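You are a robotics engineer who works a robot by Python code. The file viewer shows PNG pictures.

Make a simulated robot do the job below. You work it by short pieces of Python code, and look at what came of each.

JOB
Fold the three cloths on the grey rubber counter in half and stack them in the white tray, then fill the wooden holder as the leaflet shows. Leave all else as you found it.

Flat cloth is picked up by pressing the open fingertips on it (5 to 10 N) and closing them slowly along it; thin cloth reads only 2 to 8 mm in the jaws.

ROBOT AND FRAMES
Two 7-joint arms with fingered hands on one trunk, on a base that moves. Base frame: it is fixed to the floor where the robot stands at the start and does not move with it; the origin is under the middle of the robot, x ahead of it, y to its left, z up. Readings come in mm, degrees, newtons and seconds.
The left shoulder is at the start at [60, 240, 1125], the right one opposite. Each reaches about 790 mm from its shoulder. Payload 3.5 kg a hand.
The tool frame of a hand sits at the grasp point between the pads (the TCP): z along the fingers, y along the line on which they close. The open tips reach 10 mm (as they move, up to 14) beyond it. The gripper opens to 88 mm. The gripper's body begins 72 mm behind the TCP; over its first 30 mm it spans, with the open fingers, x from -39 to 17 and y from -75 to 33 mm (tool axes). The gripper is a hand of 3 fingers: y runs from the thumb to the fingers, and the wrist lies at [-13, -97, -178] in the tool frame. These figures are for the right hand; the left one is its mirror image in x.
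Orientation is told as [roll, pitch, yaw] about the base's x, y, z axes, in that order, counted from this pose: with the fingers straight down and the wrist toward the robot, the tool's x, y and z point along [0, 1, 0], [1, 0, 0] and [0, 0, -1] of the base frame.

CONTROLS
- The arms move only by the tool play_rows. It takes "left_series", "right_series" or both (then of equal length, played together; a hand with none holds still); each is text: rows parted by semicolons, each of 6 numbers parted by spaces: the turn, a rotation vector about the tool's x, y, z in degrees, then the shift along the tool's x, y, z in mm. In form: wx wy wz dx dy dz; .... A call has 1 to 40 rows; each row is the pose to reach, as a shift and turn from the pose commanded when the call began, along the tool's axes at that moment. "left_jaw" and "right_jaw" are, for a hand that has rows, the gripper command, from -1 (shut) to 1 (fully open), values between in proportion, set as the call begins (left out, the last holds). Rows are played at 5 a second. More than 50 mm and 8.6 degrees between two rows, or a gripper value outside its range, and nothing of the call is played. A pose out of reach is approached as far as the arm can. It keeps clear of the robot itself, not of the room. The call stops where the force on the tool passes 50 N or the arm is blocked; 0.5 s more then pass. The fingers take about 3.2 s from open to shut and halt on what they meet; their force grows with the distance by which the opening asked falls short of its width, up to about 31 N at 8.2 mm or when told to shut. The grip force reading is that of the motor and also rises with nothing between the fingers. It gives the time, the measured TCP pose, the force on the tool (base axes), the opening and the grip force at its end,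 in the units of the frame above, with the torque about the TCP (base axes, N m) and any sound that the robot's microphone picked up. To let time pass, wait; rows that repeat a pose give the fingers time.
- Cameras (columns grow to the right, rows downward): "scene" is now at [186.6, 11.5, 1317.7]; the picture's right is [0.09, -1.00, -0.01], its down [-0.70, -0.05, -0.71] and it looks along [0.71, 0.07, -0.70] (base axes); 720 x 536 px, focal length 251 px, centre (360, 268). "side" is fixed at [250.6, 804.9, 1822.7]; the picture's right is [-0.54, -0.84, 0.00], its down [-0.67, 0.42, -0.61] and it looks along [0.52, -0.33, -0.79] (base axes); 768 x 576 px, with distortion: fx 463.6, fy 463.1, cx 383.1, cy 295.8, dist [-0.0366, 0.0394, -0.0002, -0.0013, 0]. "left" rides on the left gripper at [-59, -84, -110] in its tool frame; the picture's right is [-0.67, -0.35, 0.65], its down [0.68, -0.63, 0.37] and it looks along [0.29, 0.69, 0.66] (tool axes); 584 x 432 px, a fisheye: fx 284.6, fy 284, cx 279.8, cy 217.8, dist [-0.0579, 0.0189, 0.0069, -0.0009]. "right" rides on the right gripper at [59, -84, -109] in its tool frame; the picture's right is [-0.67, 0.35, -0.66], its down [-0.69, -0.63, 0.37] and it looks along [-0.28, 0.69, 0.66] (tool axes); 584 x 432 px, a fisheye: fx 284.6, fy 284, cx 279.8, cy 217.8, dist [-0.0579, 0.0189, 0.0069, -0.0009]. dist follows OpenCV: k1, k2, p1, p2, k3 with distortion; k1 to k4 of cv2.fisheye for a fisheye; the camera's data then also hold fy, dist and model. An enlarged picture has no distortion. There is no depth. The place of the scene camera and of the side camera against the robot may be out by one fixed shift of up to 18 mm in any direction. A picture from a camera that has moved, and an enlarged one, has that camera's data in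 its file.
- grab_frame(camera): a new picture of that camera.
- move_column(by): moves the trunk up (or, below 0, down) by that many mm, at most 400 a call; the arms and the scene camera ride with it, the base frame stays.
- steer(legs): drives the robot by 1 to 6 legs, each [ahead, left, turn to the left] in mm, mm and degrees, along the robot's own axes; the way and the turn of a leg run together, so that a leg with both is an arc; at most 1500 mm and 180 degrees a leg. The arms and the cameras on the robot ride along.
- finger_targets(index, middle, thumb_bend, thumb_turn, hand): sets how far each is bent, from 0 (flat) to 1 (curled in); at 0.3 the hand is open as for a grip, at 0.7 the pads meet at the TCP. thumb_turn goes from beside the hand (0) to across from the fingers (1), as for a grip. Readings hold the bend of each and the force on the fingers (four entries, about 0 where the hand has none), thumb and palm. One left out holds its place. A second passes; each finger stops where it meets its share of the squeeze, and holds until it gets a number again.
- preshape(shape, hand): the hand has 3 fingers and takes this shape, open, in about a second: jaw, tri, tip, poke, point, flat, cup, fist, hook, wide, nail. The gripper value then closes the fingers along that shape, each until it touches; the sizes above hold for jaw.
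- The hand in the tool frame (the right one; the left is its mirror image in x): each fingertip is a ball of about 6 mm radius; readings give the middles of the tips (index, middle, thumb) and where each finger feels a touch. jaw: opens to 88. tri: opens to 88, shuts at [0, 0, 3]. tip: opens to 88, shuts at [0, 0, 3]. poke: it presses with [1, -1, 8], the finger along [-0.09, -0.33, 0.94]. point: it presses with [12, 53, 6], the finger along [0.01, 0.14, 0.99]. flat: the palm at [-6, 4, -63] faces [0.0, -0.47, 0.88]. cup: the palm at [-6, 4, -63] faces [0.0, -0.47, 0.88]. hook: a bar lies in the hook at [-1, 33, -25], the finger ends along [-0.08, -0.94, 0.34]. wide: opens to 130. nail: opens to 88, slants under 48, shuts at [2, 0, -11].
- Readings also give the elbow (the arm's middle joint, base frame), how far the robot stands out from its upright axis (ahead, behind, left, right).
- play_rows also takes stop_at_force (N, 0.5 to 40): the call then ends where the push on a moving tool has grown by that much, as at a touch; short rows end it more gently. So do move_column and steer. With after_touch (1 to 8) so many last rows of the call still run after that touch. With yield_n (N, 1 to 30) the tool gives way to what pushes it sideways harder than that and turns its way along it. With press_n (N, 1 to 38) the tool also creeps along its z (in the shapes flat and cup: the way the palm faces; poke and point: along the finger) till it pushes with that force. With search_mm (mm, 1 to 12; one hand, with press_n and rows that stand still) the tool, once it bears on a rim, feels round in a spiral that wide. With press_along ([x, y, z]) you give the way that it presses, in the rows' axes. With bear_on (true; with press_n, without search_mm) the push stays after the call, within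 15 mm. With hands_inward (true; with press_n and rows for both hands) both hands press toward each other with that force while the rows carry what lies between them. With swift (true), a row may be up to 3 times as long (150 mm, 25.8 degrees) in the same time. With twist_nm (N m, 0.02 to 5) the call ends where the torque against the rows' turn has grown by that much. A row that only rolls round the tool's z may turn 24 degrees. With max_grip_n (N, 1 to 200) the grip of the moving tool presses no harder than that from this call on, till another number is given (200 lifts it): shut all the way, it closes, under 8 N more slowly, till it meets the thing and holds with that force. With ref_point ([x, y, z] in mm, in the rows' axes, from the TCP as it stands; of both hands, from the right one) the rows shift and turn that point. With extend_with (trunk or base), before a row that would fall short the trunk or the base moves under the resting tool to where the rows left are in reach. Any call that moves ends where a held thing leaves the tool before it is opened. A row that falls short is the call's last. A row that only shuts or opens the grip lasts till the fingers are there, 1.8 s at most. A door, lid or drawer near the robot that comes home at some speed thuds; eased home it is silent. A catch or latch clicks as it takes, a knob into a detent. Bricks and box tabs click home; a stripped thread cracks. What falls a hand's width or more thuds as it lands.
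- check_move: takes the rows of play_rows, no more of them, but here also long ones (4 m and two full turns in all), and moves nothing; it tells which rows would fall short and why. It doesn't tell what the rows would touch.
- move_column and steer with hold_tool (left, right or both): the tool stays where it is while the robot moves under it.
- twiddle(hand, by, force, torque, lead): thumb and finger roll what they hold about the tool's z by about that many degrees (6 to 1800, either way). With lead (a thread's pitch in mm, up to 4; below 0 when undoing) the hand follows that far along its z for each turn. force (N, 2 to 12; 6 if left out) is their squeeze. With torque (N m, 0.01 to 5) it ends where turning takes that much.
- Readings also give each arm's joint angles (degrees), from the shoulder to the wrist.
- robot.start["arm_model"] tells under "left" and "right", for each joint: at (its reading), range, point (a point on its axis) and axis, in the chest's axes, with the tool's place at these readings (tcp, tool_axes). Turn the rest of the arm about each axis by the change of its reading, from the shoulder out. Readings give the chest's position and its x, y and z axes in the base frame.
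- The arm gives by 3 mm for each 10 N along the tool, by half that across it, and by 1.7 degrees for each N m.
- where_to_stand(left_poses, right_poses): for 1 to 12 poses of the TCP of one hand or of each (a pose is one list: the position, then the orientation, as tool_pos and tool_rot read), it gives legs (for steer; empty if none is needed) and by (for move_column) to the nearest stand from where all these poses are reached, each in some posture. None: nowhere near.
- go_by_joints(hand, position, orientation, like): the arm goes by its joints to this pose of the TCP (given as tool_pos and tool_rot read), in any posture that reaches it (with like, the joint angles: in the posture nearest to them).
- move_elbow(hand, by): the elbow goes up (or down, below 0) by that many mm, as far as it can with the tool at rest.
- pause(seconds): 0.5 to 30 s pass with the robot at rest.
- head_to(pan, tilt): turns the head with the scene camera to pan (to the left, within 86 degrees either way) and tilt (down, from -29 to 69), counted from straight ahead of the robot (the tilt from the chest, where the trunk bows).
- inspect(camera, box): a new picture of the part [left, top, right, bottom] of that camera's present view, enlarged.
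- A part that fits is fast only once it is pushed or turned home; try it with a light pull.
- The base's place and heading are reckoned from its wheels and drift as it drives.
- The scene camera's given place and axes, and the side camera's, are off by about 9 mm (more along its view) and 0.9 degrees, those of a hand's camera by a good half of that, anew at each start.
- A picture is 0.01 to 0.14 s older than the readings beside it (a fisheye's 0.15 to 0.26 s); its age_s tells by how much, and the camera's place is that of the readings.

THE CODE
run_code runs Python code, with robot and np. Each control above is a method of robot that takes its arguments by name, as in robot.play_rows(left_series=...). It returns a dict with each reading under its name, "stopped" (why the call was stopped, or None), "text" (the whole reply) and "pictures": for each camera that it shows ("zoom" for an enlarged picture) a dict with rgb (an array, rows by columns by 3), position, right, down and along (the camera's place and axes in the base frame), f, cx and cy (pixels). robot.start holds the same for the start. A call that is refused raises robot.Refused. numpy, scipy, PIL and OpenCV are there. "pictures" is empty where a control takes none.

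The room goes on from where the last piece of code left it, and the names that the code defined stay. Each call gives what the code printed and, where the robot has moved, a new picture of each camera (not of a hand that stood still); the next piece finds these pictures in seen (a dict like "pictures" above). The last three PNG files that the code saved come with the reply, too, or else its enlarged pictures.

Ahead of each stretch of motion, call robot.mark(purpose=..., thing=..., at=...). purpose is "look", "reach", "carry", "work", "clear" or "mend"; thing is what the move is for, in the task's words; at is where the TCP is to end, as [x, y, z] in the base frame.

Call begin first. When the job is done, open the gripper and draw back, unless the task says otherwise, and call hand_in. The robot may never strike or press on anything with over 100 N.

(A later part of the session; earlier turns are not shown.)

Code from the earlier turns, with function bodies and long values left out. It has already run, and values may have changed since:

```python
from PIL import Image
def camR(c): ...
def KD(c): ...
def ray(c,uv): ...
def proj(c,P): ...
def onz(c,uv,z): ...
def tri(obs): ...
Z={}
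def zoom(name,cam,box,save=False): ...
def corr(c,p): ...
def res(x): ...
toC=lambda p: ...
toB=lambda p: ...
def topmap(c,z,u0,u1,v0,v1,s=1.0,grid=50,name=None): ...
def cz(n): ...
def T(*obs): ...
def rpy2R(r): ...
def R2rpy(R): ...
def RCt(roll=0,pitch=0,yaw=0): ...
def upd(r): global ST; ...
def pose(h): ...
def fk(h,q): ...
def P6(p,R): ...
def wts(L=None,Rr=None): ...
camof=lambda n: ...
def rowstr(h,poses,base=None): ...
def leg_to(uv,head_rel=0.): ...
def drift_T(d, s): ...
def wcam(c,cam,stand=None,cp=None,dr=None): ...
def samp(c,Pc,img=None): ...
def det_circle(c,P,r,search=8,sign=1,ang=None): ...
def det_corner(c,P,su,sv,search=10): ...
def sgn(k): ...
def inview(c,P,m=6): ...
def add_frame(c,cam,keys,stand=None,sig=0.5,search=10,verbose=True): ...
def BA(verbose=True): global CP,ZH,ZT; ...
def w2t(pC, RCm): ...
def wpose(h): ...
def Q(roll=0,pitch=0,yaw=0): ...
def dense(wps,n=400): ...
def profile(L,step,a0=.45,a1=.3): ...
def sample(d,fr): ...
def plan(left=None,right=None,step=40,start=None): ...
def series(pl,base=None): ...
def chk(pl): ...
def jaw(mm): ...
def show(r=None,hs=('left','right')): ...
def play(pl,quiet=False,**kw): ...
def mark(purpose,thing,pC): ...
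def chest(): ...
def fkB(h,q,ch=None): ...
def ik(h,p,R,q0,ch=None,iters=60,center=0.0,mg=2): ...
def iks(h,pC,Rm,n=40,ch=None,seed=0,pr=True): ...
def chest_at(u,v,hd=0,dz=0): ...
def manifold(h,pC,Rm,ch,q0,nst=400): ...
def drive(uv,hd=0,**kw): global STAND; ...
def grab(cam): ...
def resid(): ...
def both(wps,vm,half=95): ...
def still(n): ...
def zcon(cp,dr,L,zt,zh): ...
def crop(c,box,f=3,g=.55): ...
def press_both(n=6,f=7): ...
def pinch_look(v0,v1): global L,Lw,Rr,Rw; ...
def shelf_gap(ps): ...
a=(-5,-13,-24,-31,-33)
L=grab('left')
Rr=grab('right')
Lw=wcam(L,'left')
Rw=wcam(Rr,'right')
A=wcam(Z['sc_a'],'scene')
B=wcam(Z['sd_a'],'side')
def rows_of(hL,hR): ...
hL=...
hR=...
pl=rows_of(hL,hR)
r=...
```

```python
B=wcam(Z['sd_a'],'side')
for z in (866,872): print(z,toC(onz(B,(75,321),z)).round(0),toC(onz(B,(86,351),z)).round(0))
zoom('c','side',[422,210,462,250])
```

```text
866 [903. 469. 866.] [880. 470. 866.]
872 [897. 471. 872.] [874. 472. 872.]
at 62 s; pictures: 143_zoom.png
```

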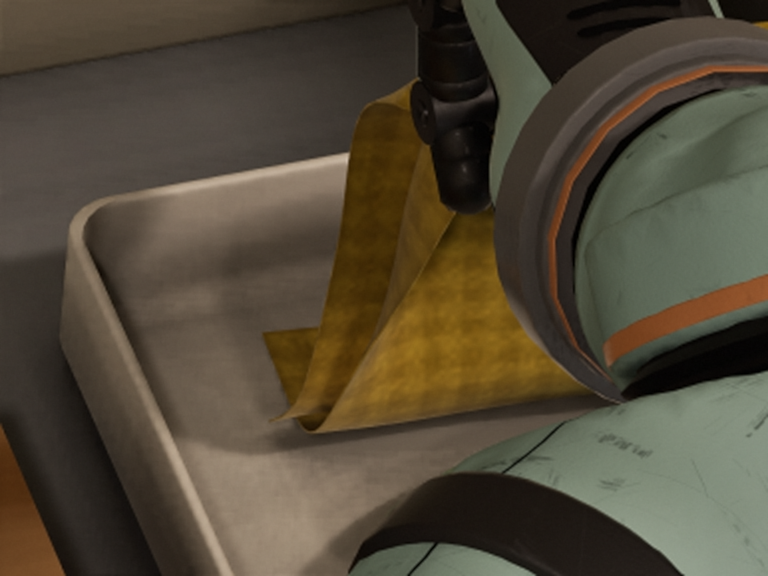

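```python
hL=[((846,444,965),-28),((835,444,970),-27),((827,444,971),-26),((836,444,969),-26),((846,444,964),-26),((847,444,956),-25),((841,444,949),-24),((831,444,939),-22),((819,444,926),-20),((807,444,911),-18),((798,444,899),-16),((793,444,892),-15)]
hR=[((846,254,950),-28),((839,254,951),-27),((834,254,951),-26),((833,254,950),-26),((833,254,948),-26),((831,254,945),-25),((827,254,940),-24),((820,254,932),-22),((812,254,922),-20),((803,254,910),-18),((796,254,900),-16),((792,254,894),-15)]
pl=rows_of(hL,hR); r=chk(pl)
if 'every row' in r['text']:
    mark('work','yellow cloth',(792,349,893))
    r=play(pl)
    zoom('sd_a','side',[420,190,560,295]); zoom('sc_a','scene',[325,200,475,310])
```

```text
CHECK 12 rows: every row is in reach
stopped: None ["left joints allow a turn about the tool's z of: [100.0, -80.0]", "right joints allow a turn about the tool's z of: [90.0, -100.0]"]
left C [792.5 443.9 891.5] rpy [ -0.3 -15.   -0.1] F [1.1 1.  0. ] w 2.4 g 30.7 elb [ 480.  686. 1043.] q [74.3, 32.8, -60.5, 80.2, 46.1, -78.5, 90.3]
    tips [[-5.9, 15.5, 4.5], [7.4, -6.6, -2.9], [-4.5, 7.8, -3.5]] ff [0.0, 0.0, 0.0, 0.0, 0.0, 0.1]
right C [791.4 253.8 893.3] rpy [  0.  -15.   -0.1] F [ 1.8  0.8 -1.1] w 8.4 g 31.1 elb [ 488.   92. 1228.] q [114.5, 38.4, -128.1, 85.5, -150.3, 43.4, -76.6]
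    tips [[5.1, 13.3, 3.4], [-9.4, 9.6, 2.5], [3.2, 2.7, -2.8]] ff [0.0, 0.0, 0.0, 0.0, 0.0, 0.0]
base [123.7 381.3] -0.2 chest [ 146.  378. 1130.] t 64.8
at 65 s; pictures: scene, right, left, side, 146_zoom.png, 147_zoom.png
```

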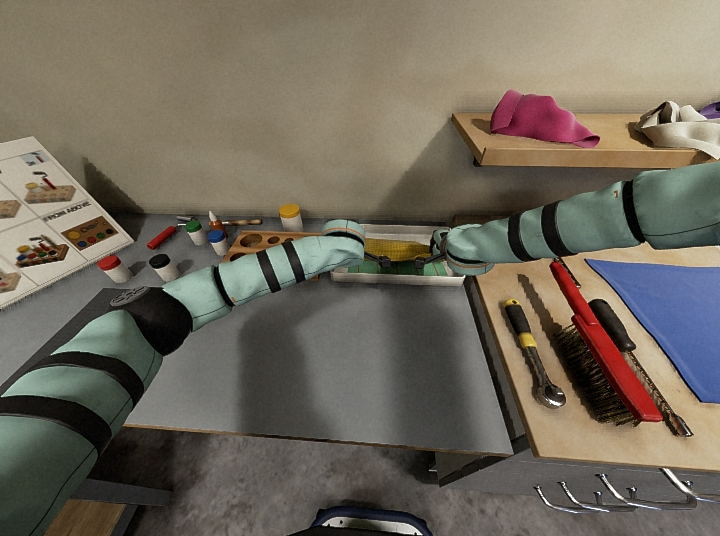

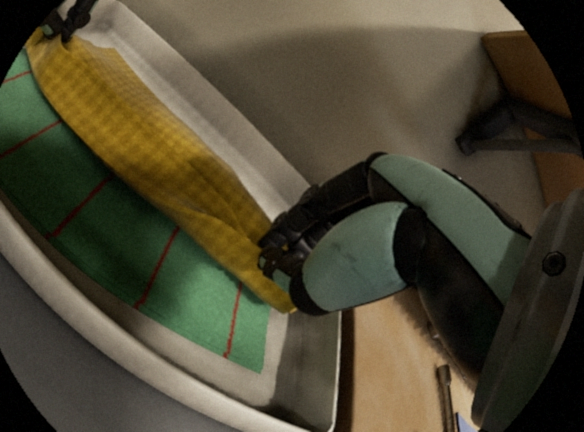

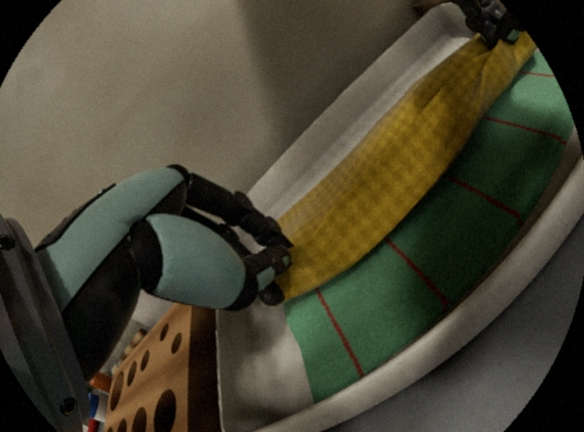

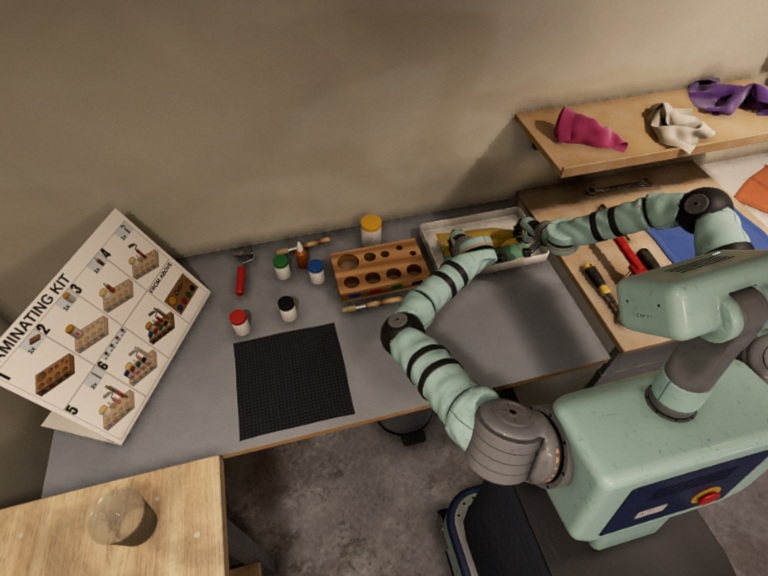

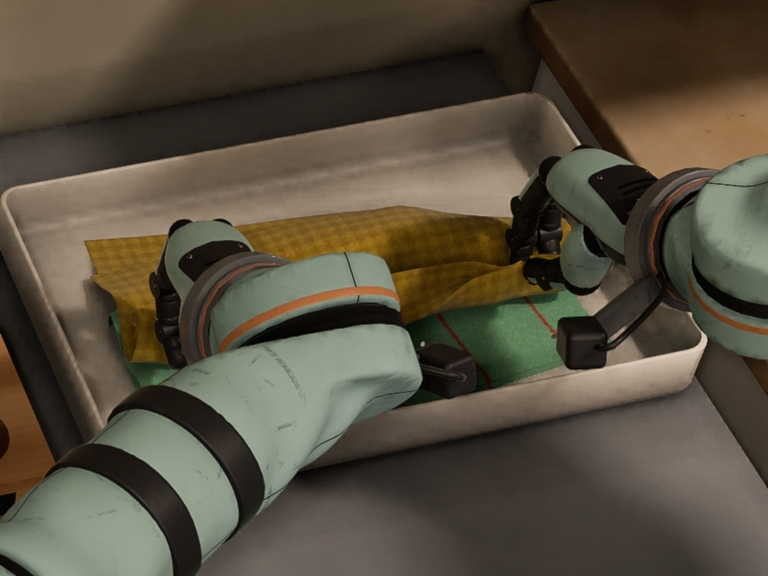

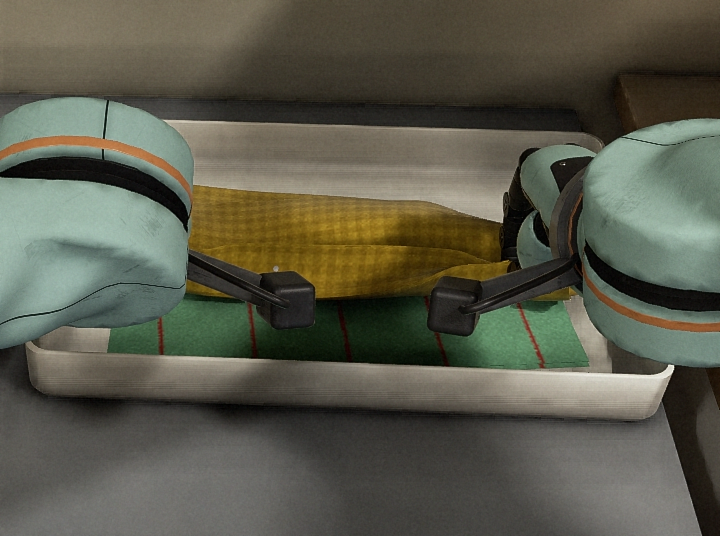

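```python
B=wcam(Z['sd_a'],'side'); L=grab('left');Rr=grab('right'); Lw=wcam(L,'left');Rw=wcam(Rr,'right')
for z in (866,875,885): print(z,toC(onz(B,(85,241),z)).round(0),toC(onz(B,(93,277),z)).round(0),toC(onz(B,(400,207),z)).round(0))
zoom('c','side',[425,220,470,265]); zoom('d','side',[485,212,535,252])
Image.fromarray(np.hstack([Z['c']['rgb'],Z['d']['rgb']])).save('a.png')
Image.fromarray(np.hstack([crop(L,(250,0,584,330),2.3,.5),crop(Rr,(0,0,320,330),2.3,.6)])).save('h.png')
```

```text
866 [900. 464. 866.] [873. 468. 866.] [882. 290. 866.]
875 [891. 468. 875.] [865. 472. 875.] [874. 296. 875.]
885 [882. 472. 885.] [856. 476. 885.] [864. 301. 885.]
at 65 s; pictures: a.png, h.png
```

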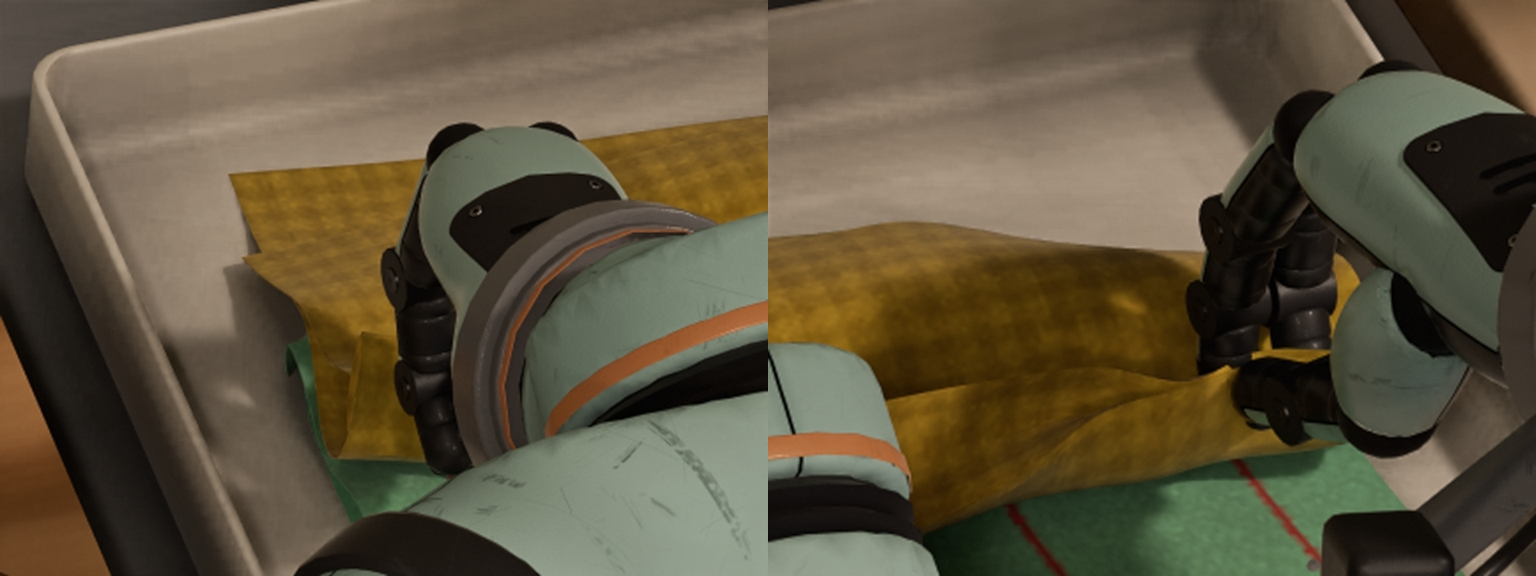

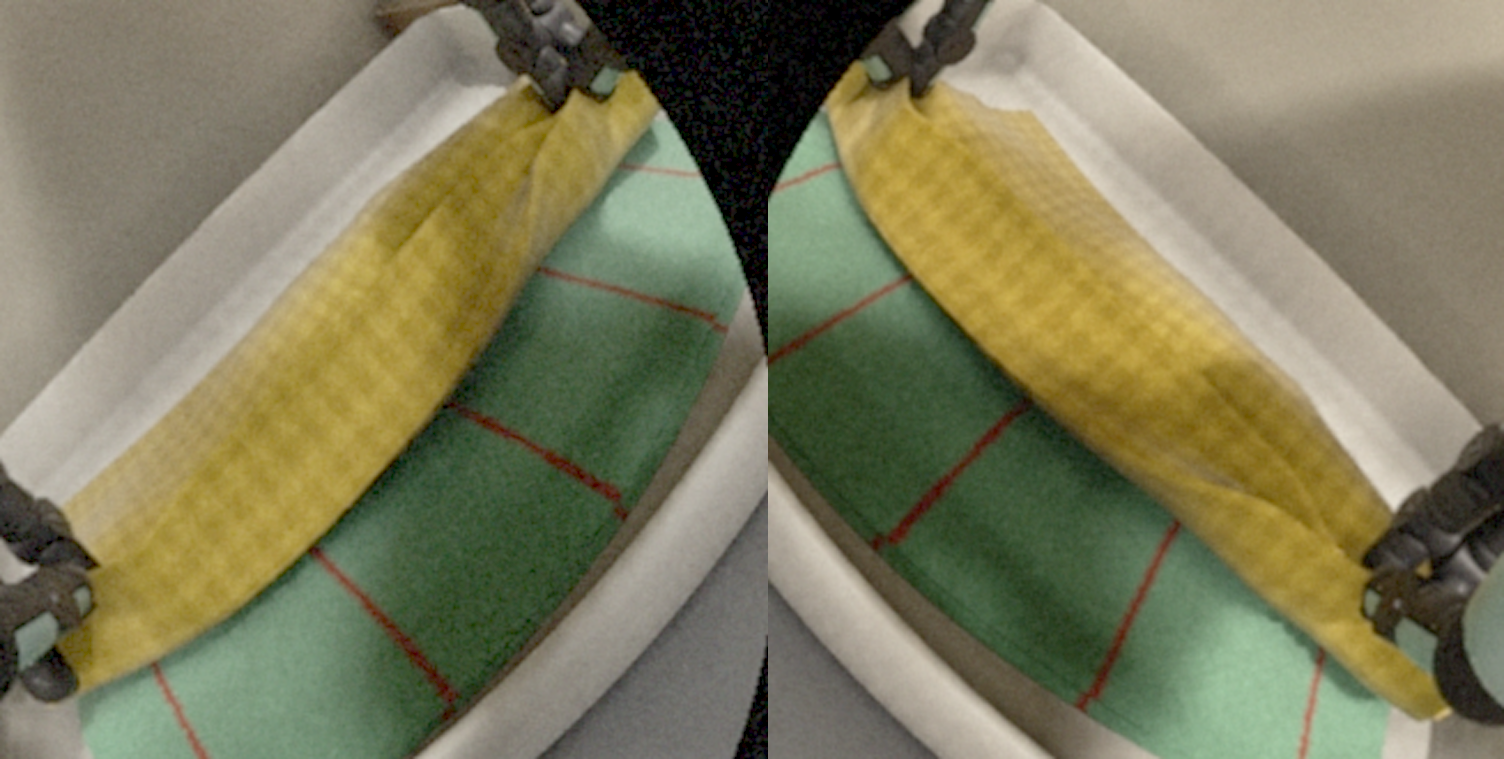

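```python
hL=[((792,444,905),-15),((792,444,925),-16),((793,442,946),-17),((795,440,963),-18),((798,439,975),-19),((808,439,977),-20),((824,440,973),-21),((838,440,967),-22),((843,441,960),-22),((839,442,951),-21),((829,443,939),-20),((817,444,924),-18),((806,444,909),-17),((799,444,899),-16),((796,444,893),-15)]
hR=[((794,254,898),-15),((800,254,907),-16),((807,254,917),-17),((813,254,925),-18),((817,254,931),-19),((819,254,934),-20),((820,254,935),-21),((820,254,935),-21),((820,254,934),-21),((817,254,930),-21),((812,254,922),-20),((806,254,913),-18),((800,254,904),-17),((796,254,898),-16),((794,254,895),-15)]
pl=rows_of(hL,hR); print([round(float(np.linalg.norm(a[0]-b[0]))) for a,b in zip(pl['left'],pl['right'])]); r=chk(pl)
if 'every row' in r['text']:
    mark('work','yellow cloth',(795,349,894))
    r=play(pl)
    zoom('c','side',[425,220,470,265]); zoom('d','side',[485,212,535,252]); zoom('sd_a','side',[420,190,560,295])
    Image.fromarray(np.hstack([Z['c']['rgb'],Z['d']['rgb']])).save('a.png'); Image.fromarray(Z['sd_a']['rgb']).save('b.png')
```

```text
[190, 191, 191, 191, 191, 190, 190, 190, 190, 190, 191, 191, 190, 190, 190]
CHECK 15 rows: every row is in reach
stopped: None ["left joints allow a turn about the tool's z of: [100.0, -80.0]", "right joints allow a turn about the tool's z of: [90.0, -100.0]"]
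left C [796.5 443.9 893. ] rpy [  0.3 -14.9   0. ] F [0.3 1.1 0.8] w 2.4 g 30.7 elb [ 481.  682. 1044.] q [74.7, 32.1, -60.4, 78.8, 46.2, -78.4, 89.5]
    tips [[-5.9, 15.5, 4.5], [7.4, -6.6, -2.9], [-4.5, 7.8, -3.5]] ff [0.0, 0.0, 0.0, 0.0, 0.0, 0.0]
right C [794.4 255.1 895.5] rpy [ -0.1 -15.1   0. ] F [ 1.8 -2.1 -1.7] w 8.4 g 31.2 elb [ 489.   92. 1228.] q [114.3, 38.2, -127.7, 84.7, -149.6, 43.2, -77.5]
    tips [[5.1, 13.3, 3.4], [-9.4, 9.6, 2.5], [3.2, 2.7, -2.8]] ff [0.1, 0.0, 0.0, 0.1, 0.1, 0.0]
base [123.7 381.3] -0.2 chest [ 145.  378. 1130.] t 68.2
at 68 s; pictures: scene, right, left, side, a.png, b.png
```

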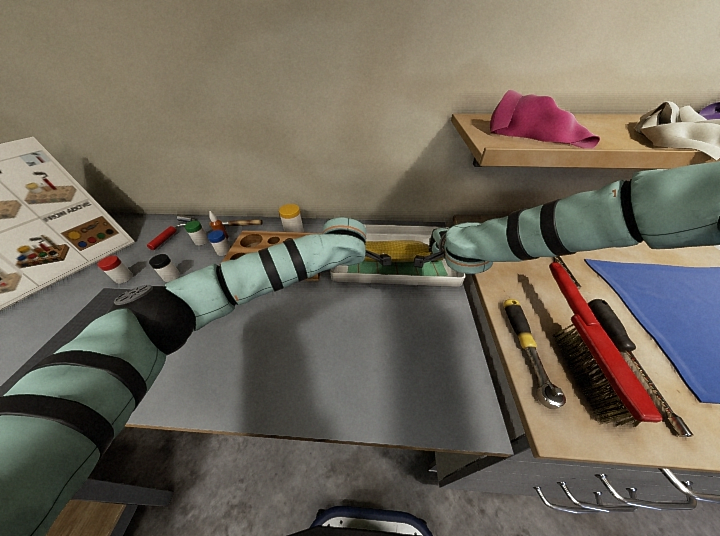

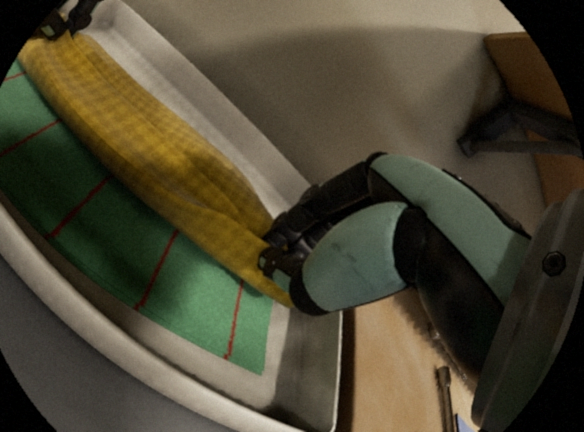

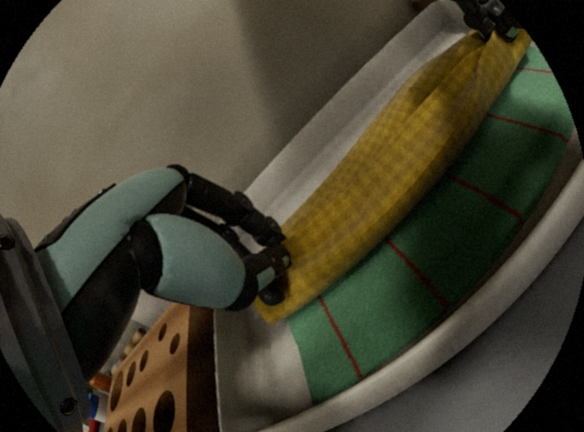

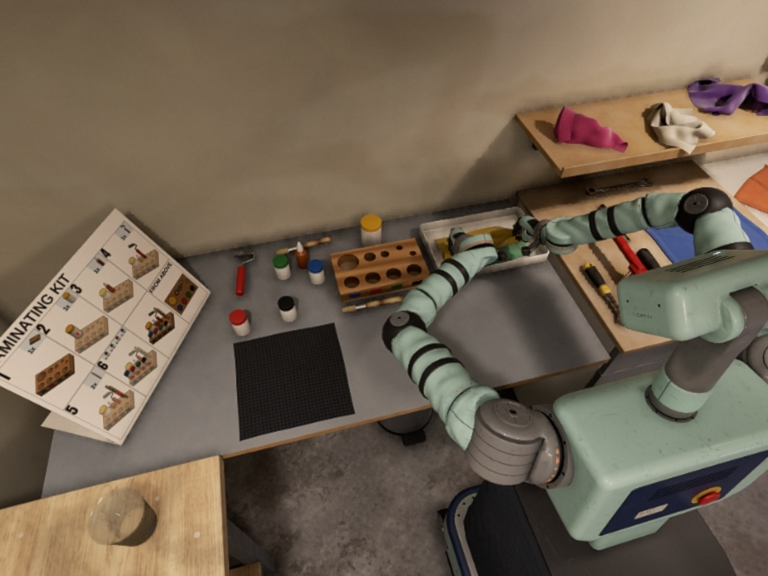

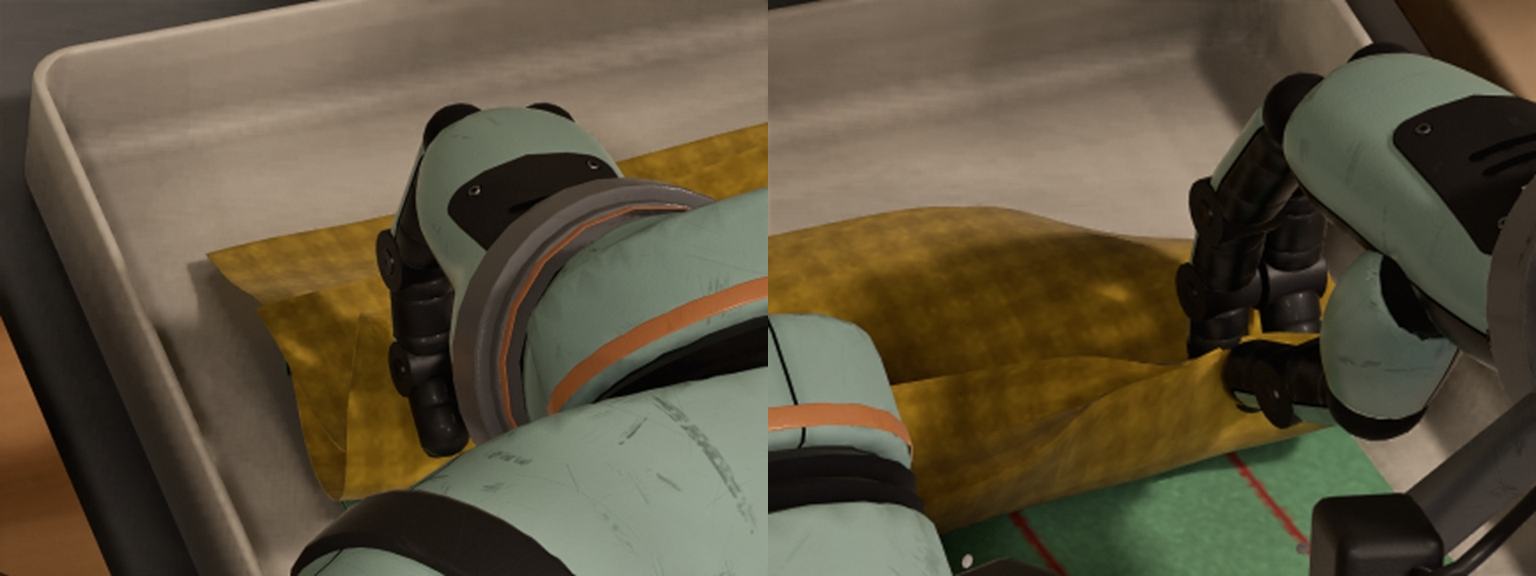

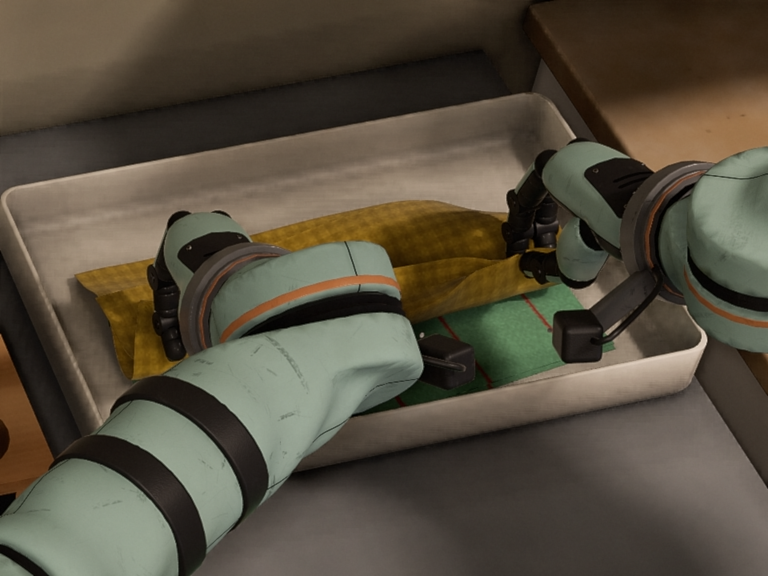

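```python
pl=rows_of([((803,444,894),-15),((810,444,895),-15)],[((795,254,895),-15),((796,254,895),-15)])
r=play(pl,quiet=True)
p2=plan(left=[((808,444,925),Q(0,-14,0)),((790,446,955),Q(0,-10,0)),((745,460,975),Q(0,-5,0))],right=[((794,254,925),Q(0,-14,0)),((780,256,955),Q(0,-10,0)),((740,270,975),Q(0,-5,0))],step=25)
pl={h:[wpose(h)]*4+[(wpose(h)[0]+[0,0,2],wpose(h)[1])]*2+ps for h,ps in p2.items()}
mark('clear','yellow cloth',(742,365,975))
r=play(pl,left_jaw=jaw(44),right_jaw=jaw(44))
zoom('sd_a','side',[420,190,560,295]); zoom('sc_a','scene',[325,200,475,310])
```

```text
stopped: None ["left joints allow a turn about the tool's z of: [110.0, -60.0]", "right joints allow a turn about the tool's z of: [110.0, -30.0]"]
left C [744.5 460.4 975.3] rpy [ 0.1 -4.9 -0.2] F [ 1.3 -0.3  0.6] w 44.0 g 0.1 elb [ 484.  712. 1091.] q [80.7, 40.1, -54.4, 91.2, 73.1, -99.4, 92.7]
    tips [[-5.2, 27.5, 4.0], [9.1, 28.7, 3.0], [0.6, -29.1, 3.0]] ff [0.0, 0.0, 0.0, 0.0, 0.1, 0.0]
right C [739.8 269.9 974.9] rpy [-0.4 -5.6  0.1] F [ 1.1 -1.4 -2.1] w 44.0 g 0.1 elb [ 456.   84. 1301.] q [128.7, 43.8, -127.2, 95.1, -121.5, 45.7, -99.0]
    tips [[4.9, 28.3, 3.2], [-8.8, 28.5, 4.3], [-0.6, -29.5, 1.3]] ff [0.0, 0.1, 0.0, 0.0, 0.0, 0.1]
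base [123.7 381.3] -0.2 chest [ 145.  378. 1130.] t 72.7
at 73 s; pictures: scene, right, left, side, 161_zoom.png, 162_zoom.png
```

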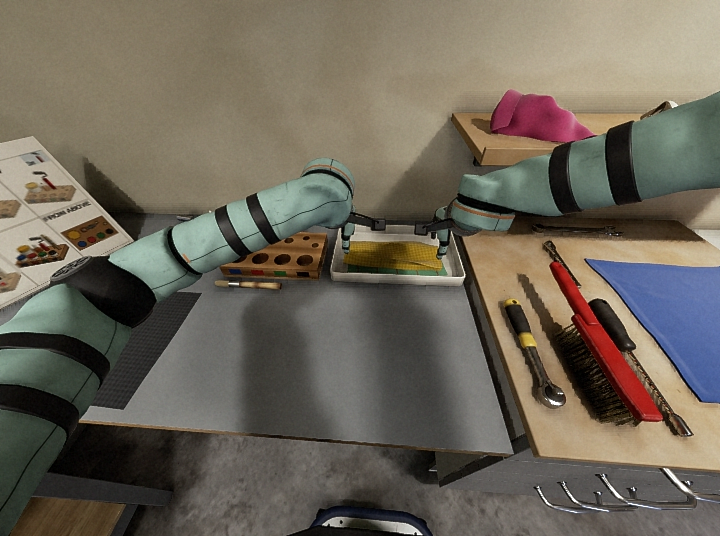

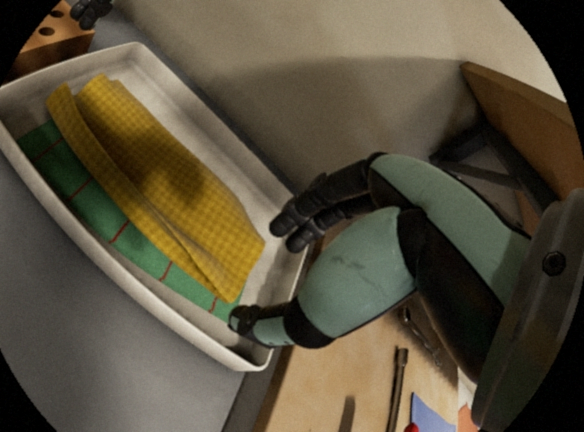

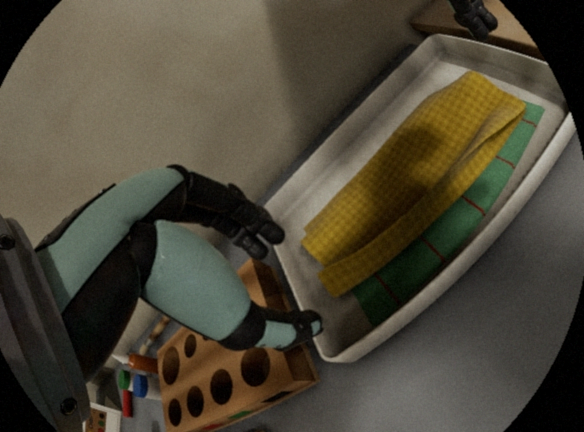

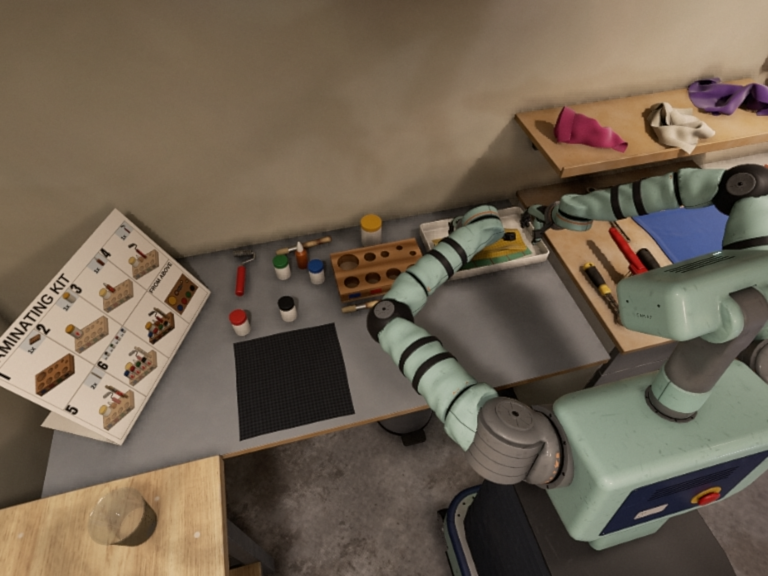

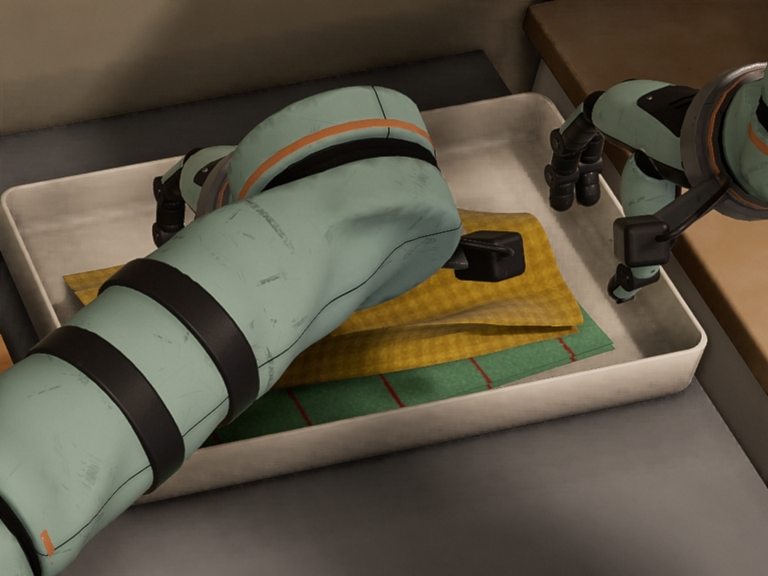

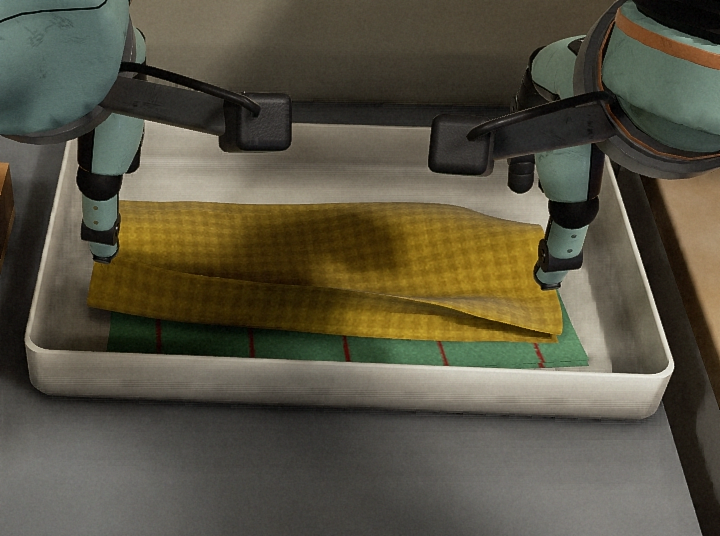

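```python
L=grab('left');Rr=grab('right'); Lw=wcam(L,'left');Rw=wcam(Rr,'right')
Image.fromarray(np.hstack([crop(L,(290,60,560,330),2.8,.5),crop(Rr,(20,50,290,320),2.8,.7)])).save('h.png')
im=np.hstack([topmap(c,880,700,930,190,520,2,25) for c in (Lw,Rw)]); Image.fromarray(np.clip((im/255.)**.6*255,0,255).astype(np.uint8)).save('m.png')
for nm,ob in [('crestL',[(Lw,(317,272)),(Rw,(67,83))]),('foldL',[(Lw,(335,297)),(Rw,(47,103))]),('topL',[(Lw,(301,243)),(Rw,(104,74))]),('botL',[(Lw,(304,228)),(Rw,(119,82))]),('farR',[(Lw,(471,71)),(Rw,(265,241))]),('foldR',[(Lw,(526,104)),(Rw,(231,304))])]:
    P,e=tri(ob); print(nm,toC(P).round(0),e)
zoom('c','side',[495,220,540,260])
Image.fromarray(Z['c']['rgb']).save('c.png')
```

```text
crestL [792. 482. 893.] [0.4, 0.4]
foldL [775. 487. 871.] [1.5, 1.5]
topL [854. 492. 872.] [2.3, 2.3]
botL [888. 489. 851.] [1.0, 1.0]
farR [818. 248. 904.] [1.9, 1.9]
foldR [765. 236. 876.] [0.1, 0.1]
at 73 s; pictures: h.png, m.png, c.png
```

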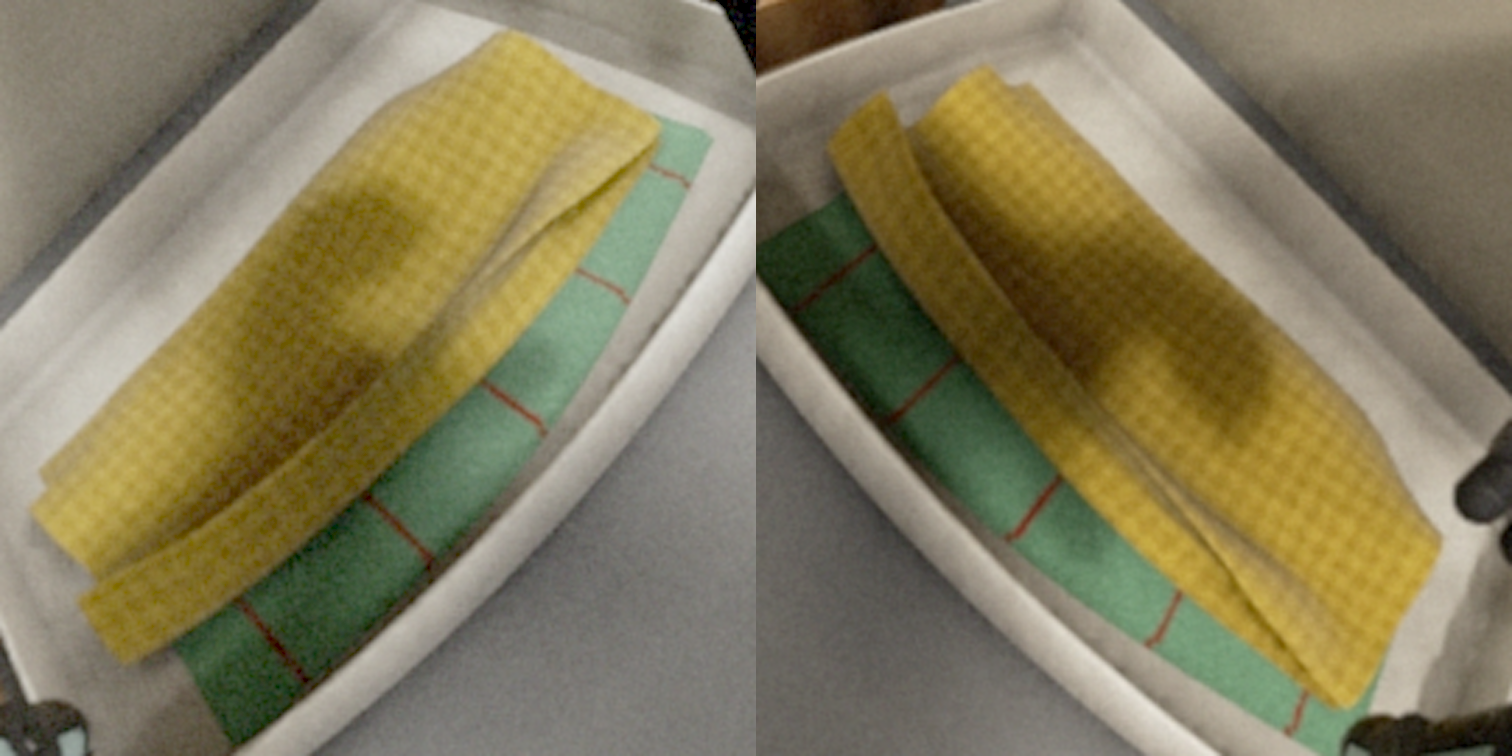

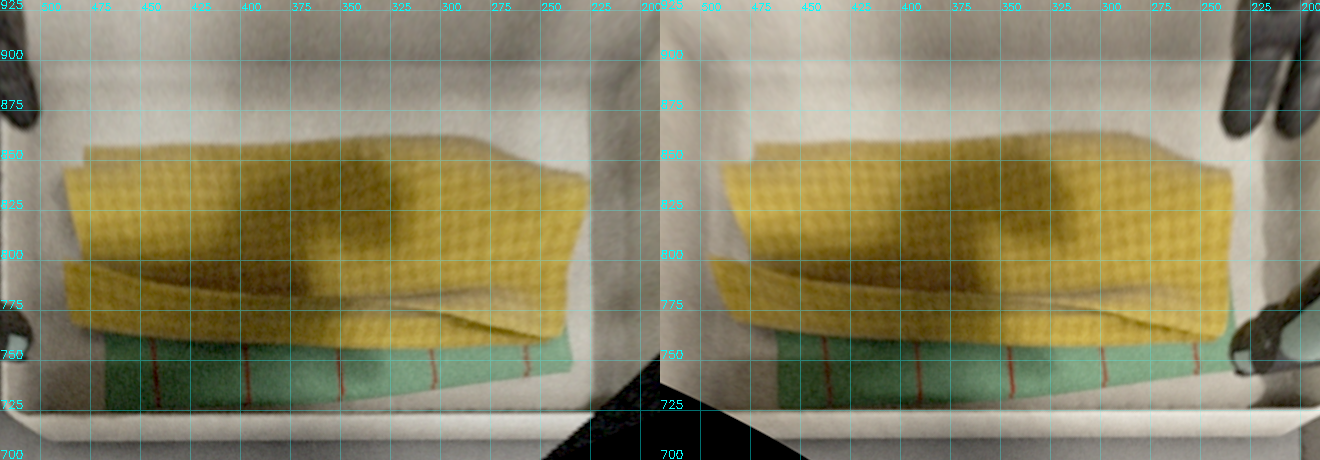

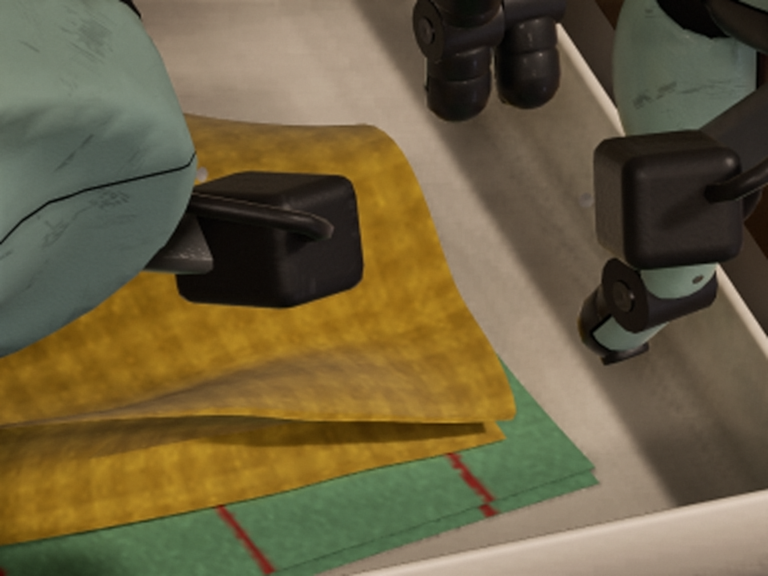

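```python
pl=plan(left=[((800,448,945),Q(0,-4,0)),((822,445,908),Q(0,-3,0)),((822,445,886),Q(0,-3,0))],right=[((790,266,945),Q(0,-4,0)),((808,264,908),Q(0,-3,0)),((808,264,886),Q(0,-3,0))],step=18)
full={'left':pl['left']+[(np.array([850,445,880.]),Q(0,-3,0))],'right':pl['right']+[(np.array([853,264,880.]),Q(0,-3,0))]}
print(shelf_gap(full['right'])); r=chk(full)
if 'every row' in r['text']:
    mark('mend','yellow cloth',(815,355,882))
    r=play(pl,left_jaw=jaw(8),right_jaw=jaw(8))
    r=press_both(4,4.5)
    zoom('sd_a','side',[420,190,560,295]); zoom('sc_a','scene',[325,200,475,310])
```

```text
65
CHECK 10 rows: every row is in reach
stopped: None ["left joints allow a turn about the tool's z of: [60.0, -40.0]", "right joints allow a turn about the tool's z of: [60.0, -20.0]"]
left C [823.  444.4 885.7] rpy [ 0.2 -2.9 -0.1] F [0.6 1.4 0.9] w 6.8 g 0.0 elb [ 494.  638. 1062.] q [80.6, 25.0, -57.0, 57.5, 61.1, -76.1, 72.4]
    tips [[-5.2, 10.1, 3.4], [9.0, 10.0, 4.5], [0.1, -11.1, 3.0]] ff [0.0, 0.0, 0.0, 0.0, 0.0, 0.0]
right C [807.8 264.3 885.5] rpy [ 0.  -2.7  0. ] F [ 1.7 -1.4 -0.5] w 10.5 g 0.1 elb [ 496.  112. 1210.] q [111.8, 33.6, -124.5, 68.8, -110.4, 37.8, -113.1]
    tips [[5.2, 10.0, 3.5], [-9.1, 10.3, 3.4], [0.0, -11.6, 1.0]] ff [0.0, 0.0, 0.0, 0.0, 0.0, 0.0]
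base [123.7 381.3] -0.2 chest [ 146.  377. 1130.] t 75.0
stopped: None ["left joints allow a turn about the tool's z of: [60.0, -40.0]", "right joints allow a turn about the tool's z of: [60.0, -20.0]"]
left C [822.8 445.  882.8] rpy [ 0.1 -2.9 -0.1] F [0.6 1.1 2. ] w 6.8 g 0.0 elb [ 494.  638. 1061.] q [80.3, 24.9, -57.0, 57.4, 60.8, -75.8, 72.3]
    tips [[-5.2, 10.1, 3.4], [9.0, 10.0, 4.5], [0.1, -11.1, 3.0]] ff [0.1, 0.0, 0.0, 0.1, 0.1, 0.0]
right C [807.8 264.6 877.9] rpy [-0.1 -2.7  0. ] F [ 1.2 -0.9 -0.1] w 9.7 g 8.6 elb [ 498.  114. 1204.] q [111.0, 33.1, -124.7, 68.3, -111.1, 37.4, -112.2]
    tips [[4.9, 9.6, 3.1], [-9.5, 9.2, 3.2], [0.1, -9.3, 1.2]] ff [0.0, 0.1, 0.0, 0.0, 0.0, 0.0]
base [123.7 381.3] -0.2 chest [ 146.  378. 1130.] t 76.3
at 76 s; pictures: scene, right, left, side, 170_zoom.png, 171_zoom.png
```

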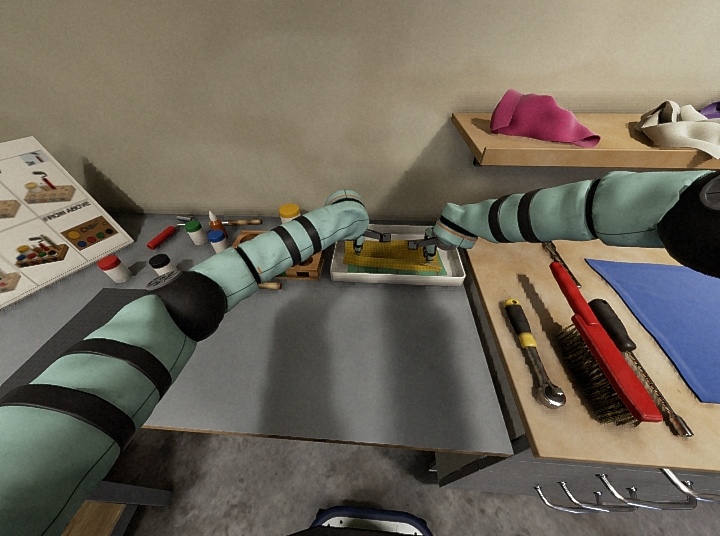

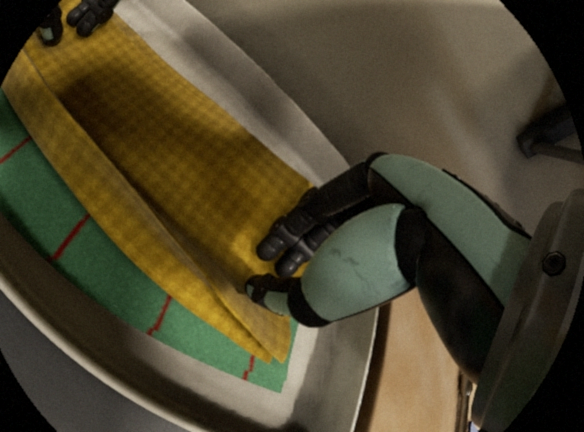

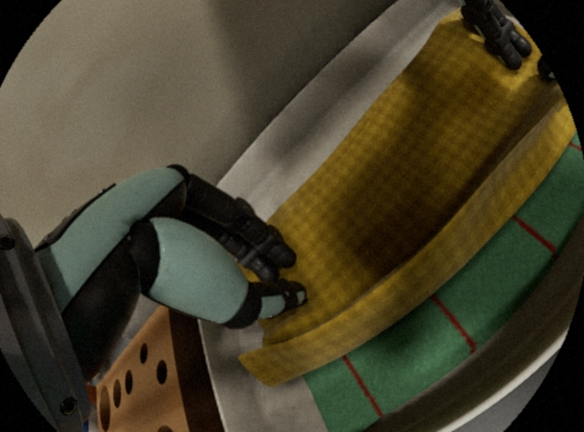

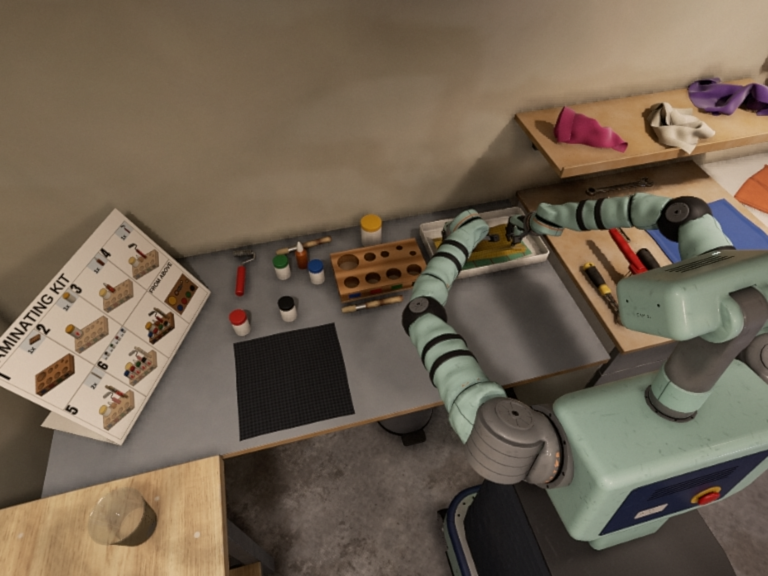

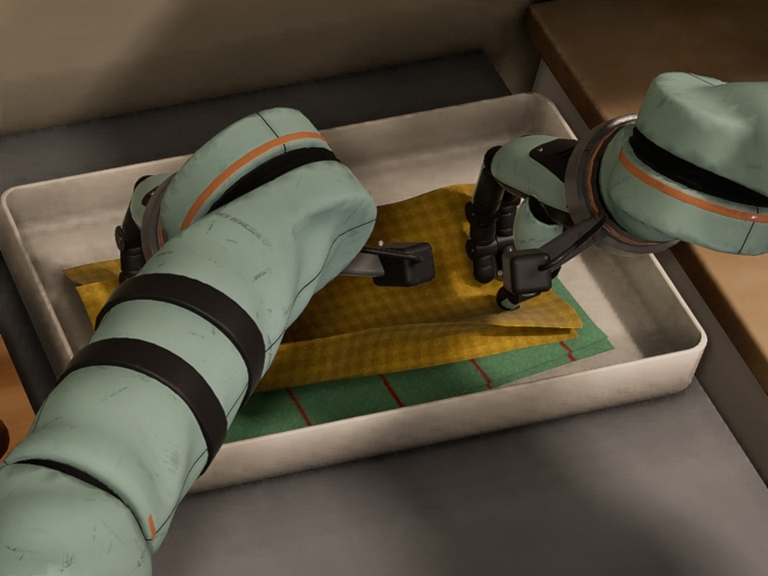

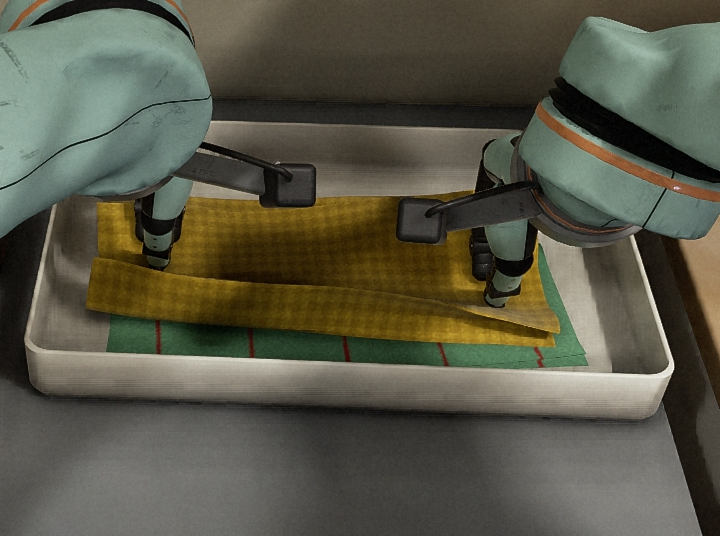

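```python
def drag(dL,dR,n=6,f=4,pre=2,dz=(0,0)):
    pl={}
    for h,d,z in (('left',dL,dz[0]),('right',dR,dz[1])):
        if d is None: continue
        p,R=wpose(h); p=p+[0,0,z]; pl[h]=[(p,R)]*pre+[(p+np.array([d*(i+1)/n,0,0]),R) for i in range(n)]
    return play(pl,press_n=f)
mark('mend','yellow cloth',(838,355,878))
r=drag(20,24,dz=(-4,0))
zoom('sd_a','side',[420,190,560,295]); zoom('sc_a','scene',[325,200,475,310])
```

```text
stopped: None ["left joints allow a turn about the tool's z of: [40.0, -30.0]", "right joints allow a turn about the tool's z of: [50.0, -20.0]"]
left C [843.1 444.5 877.6] rpy [ 0.1 -2.9 -0.1] F [1.4 1.5 1.2] w 6.8 g 0.0 elb [ 496.  612. 1066.] q [82.8, 20.5, -56.8, 45.5, 60.5, -69.5, 65.1]
    tips [[-5.2, 10.1, 3.4], [8.7, 10.6, 2.2], [0.1, -11.1, 3.0]] ff [0.0, 0.0, 0.0, 0.0, 0.1, 0.0]
right C [831.7 264.6 875.8] rpy [-0.1 -2.6  0. ] F [-1.7 -0.4  2.8] w 9.5 g 0.1 elb [ 502.  125. 1181.] q [107.1, 29.9, -121.7, 57.3, -103.2, 37.8, -124.3]
    tips [[4.9, 9.6, 3.1], [-9.0, 9.8, 3.1], [0.2, -11.1, 1.5]] ff [0.1, 0.0, 0.1, 0.1, 0.1, 0.0]
base [123.7 381.3] -0.2 chest [ 145.  378. 1130.] t 78.4
at 78 s; pictures: scene, right, left, side, 174_zoom.png, 175_zoom.png
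```

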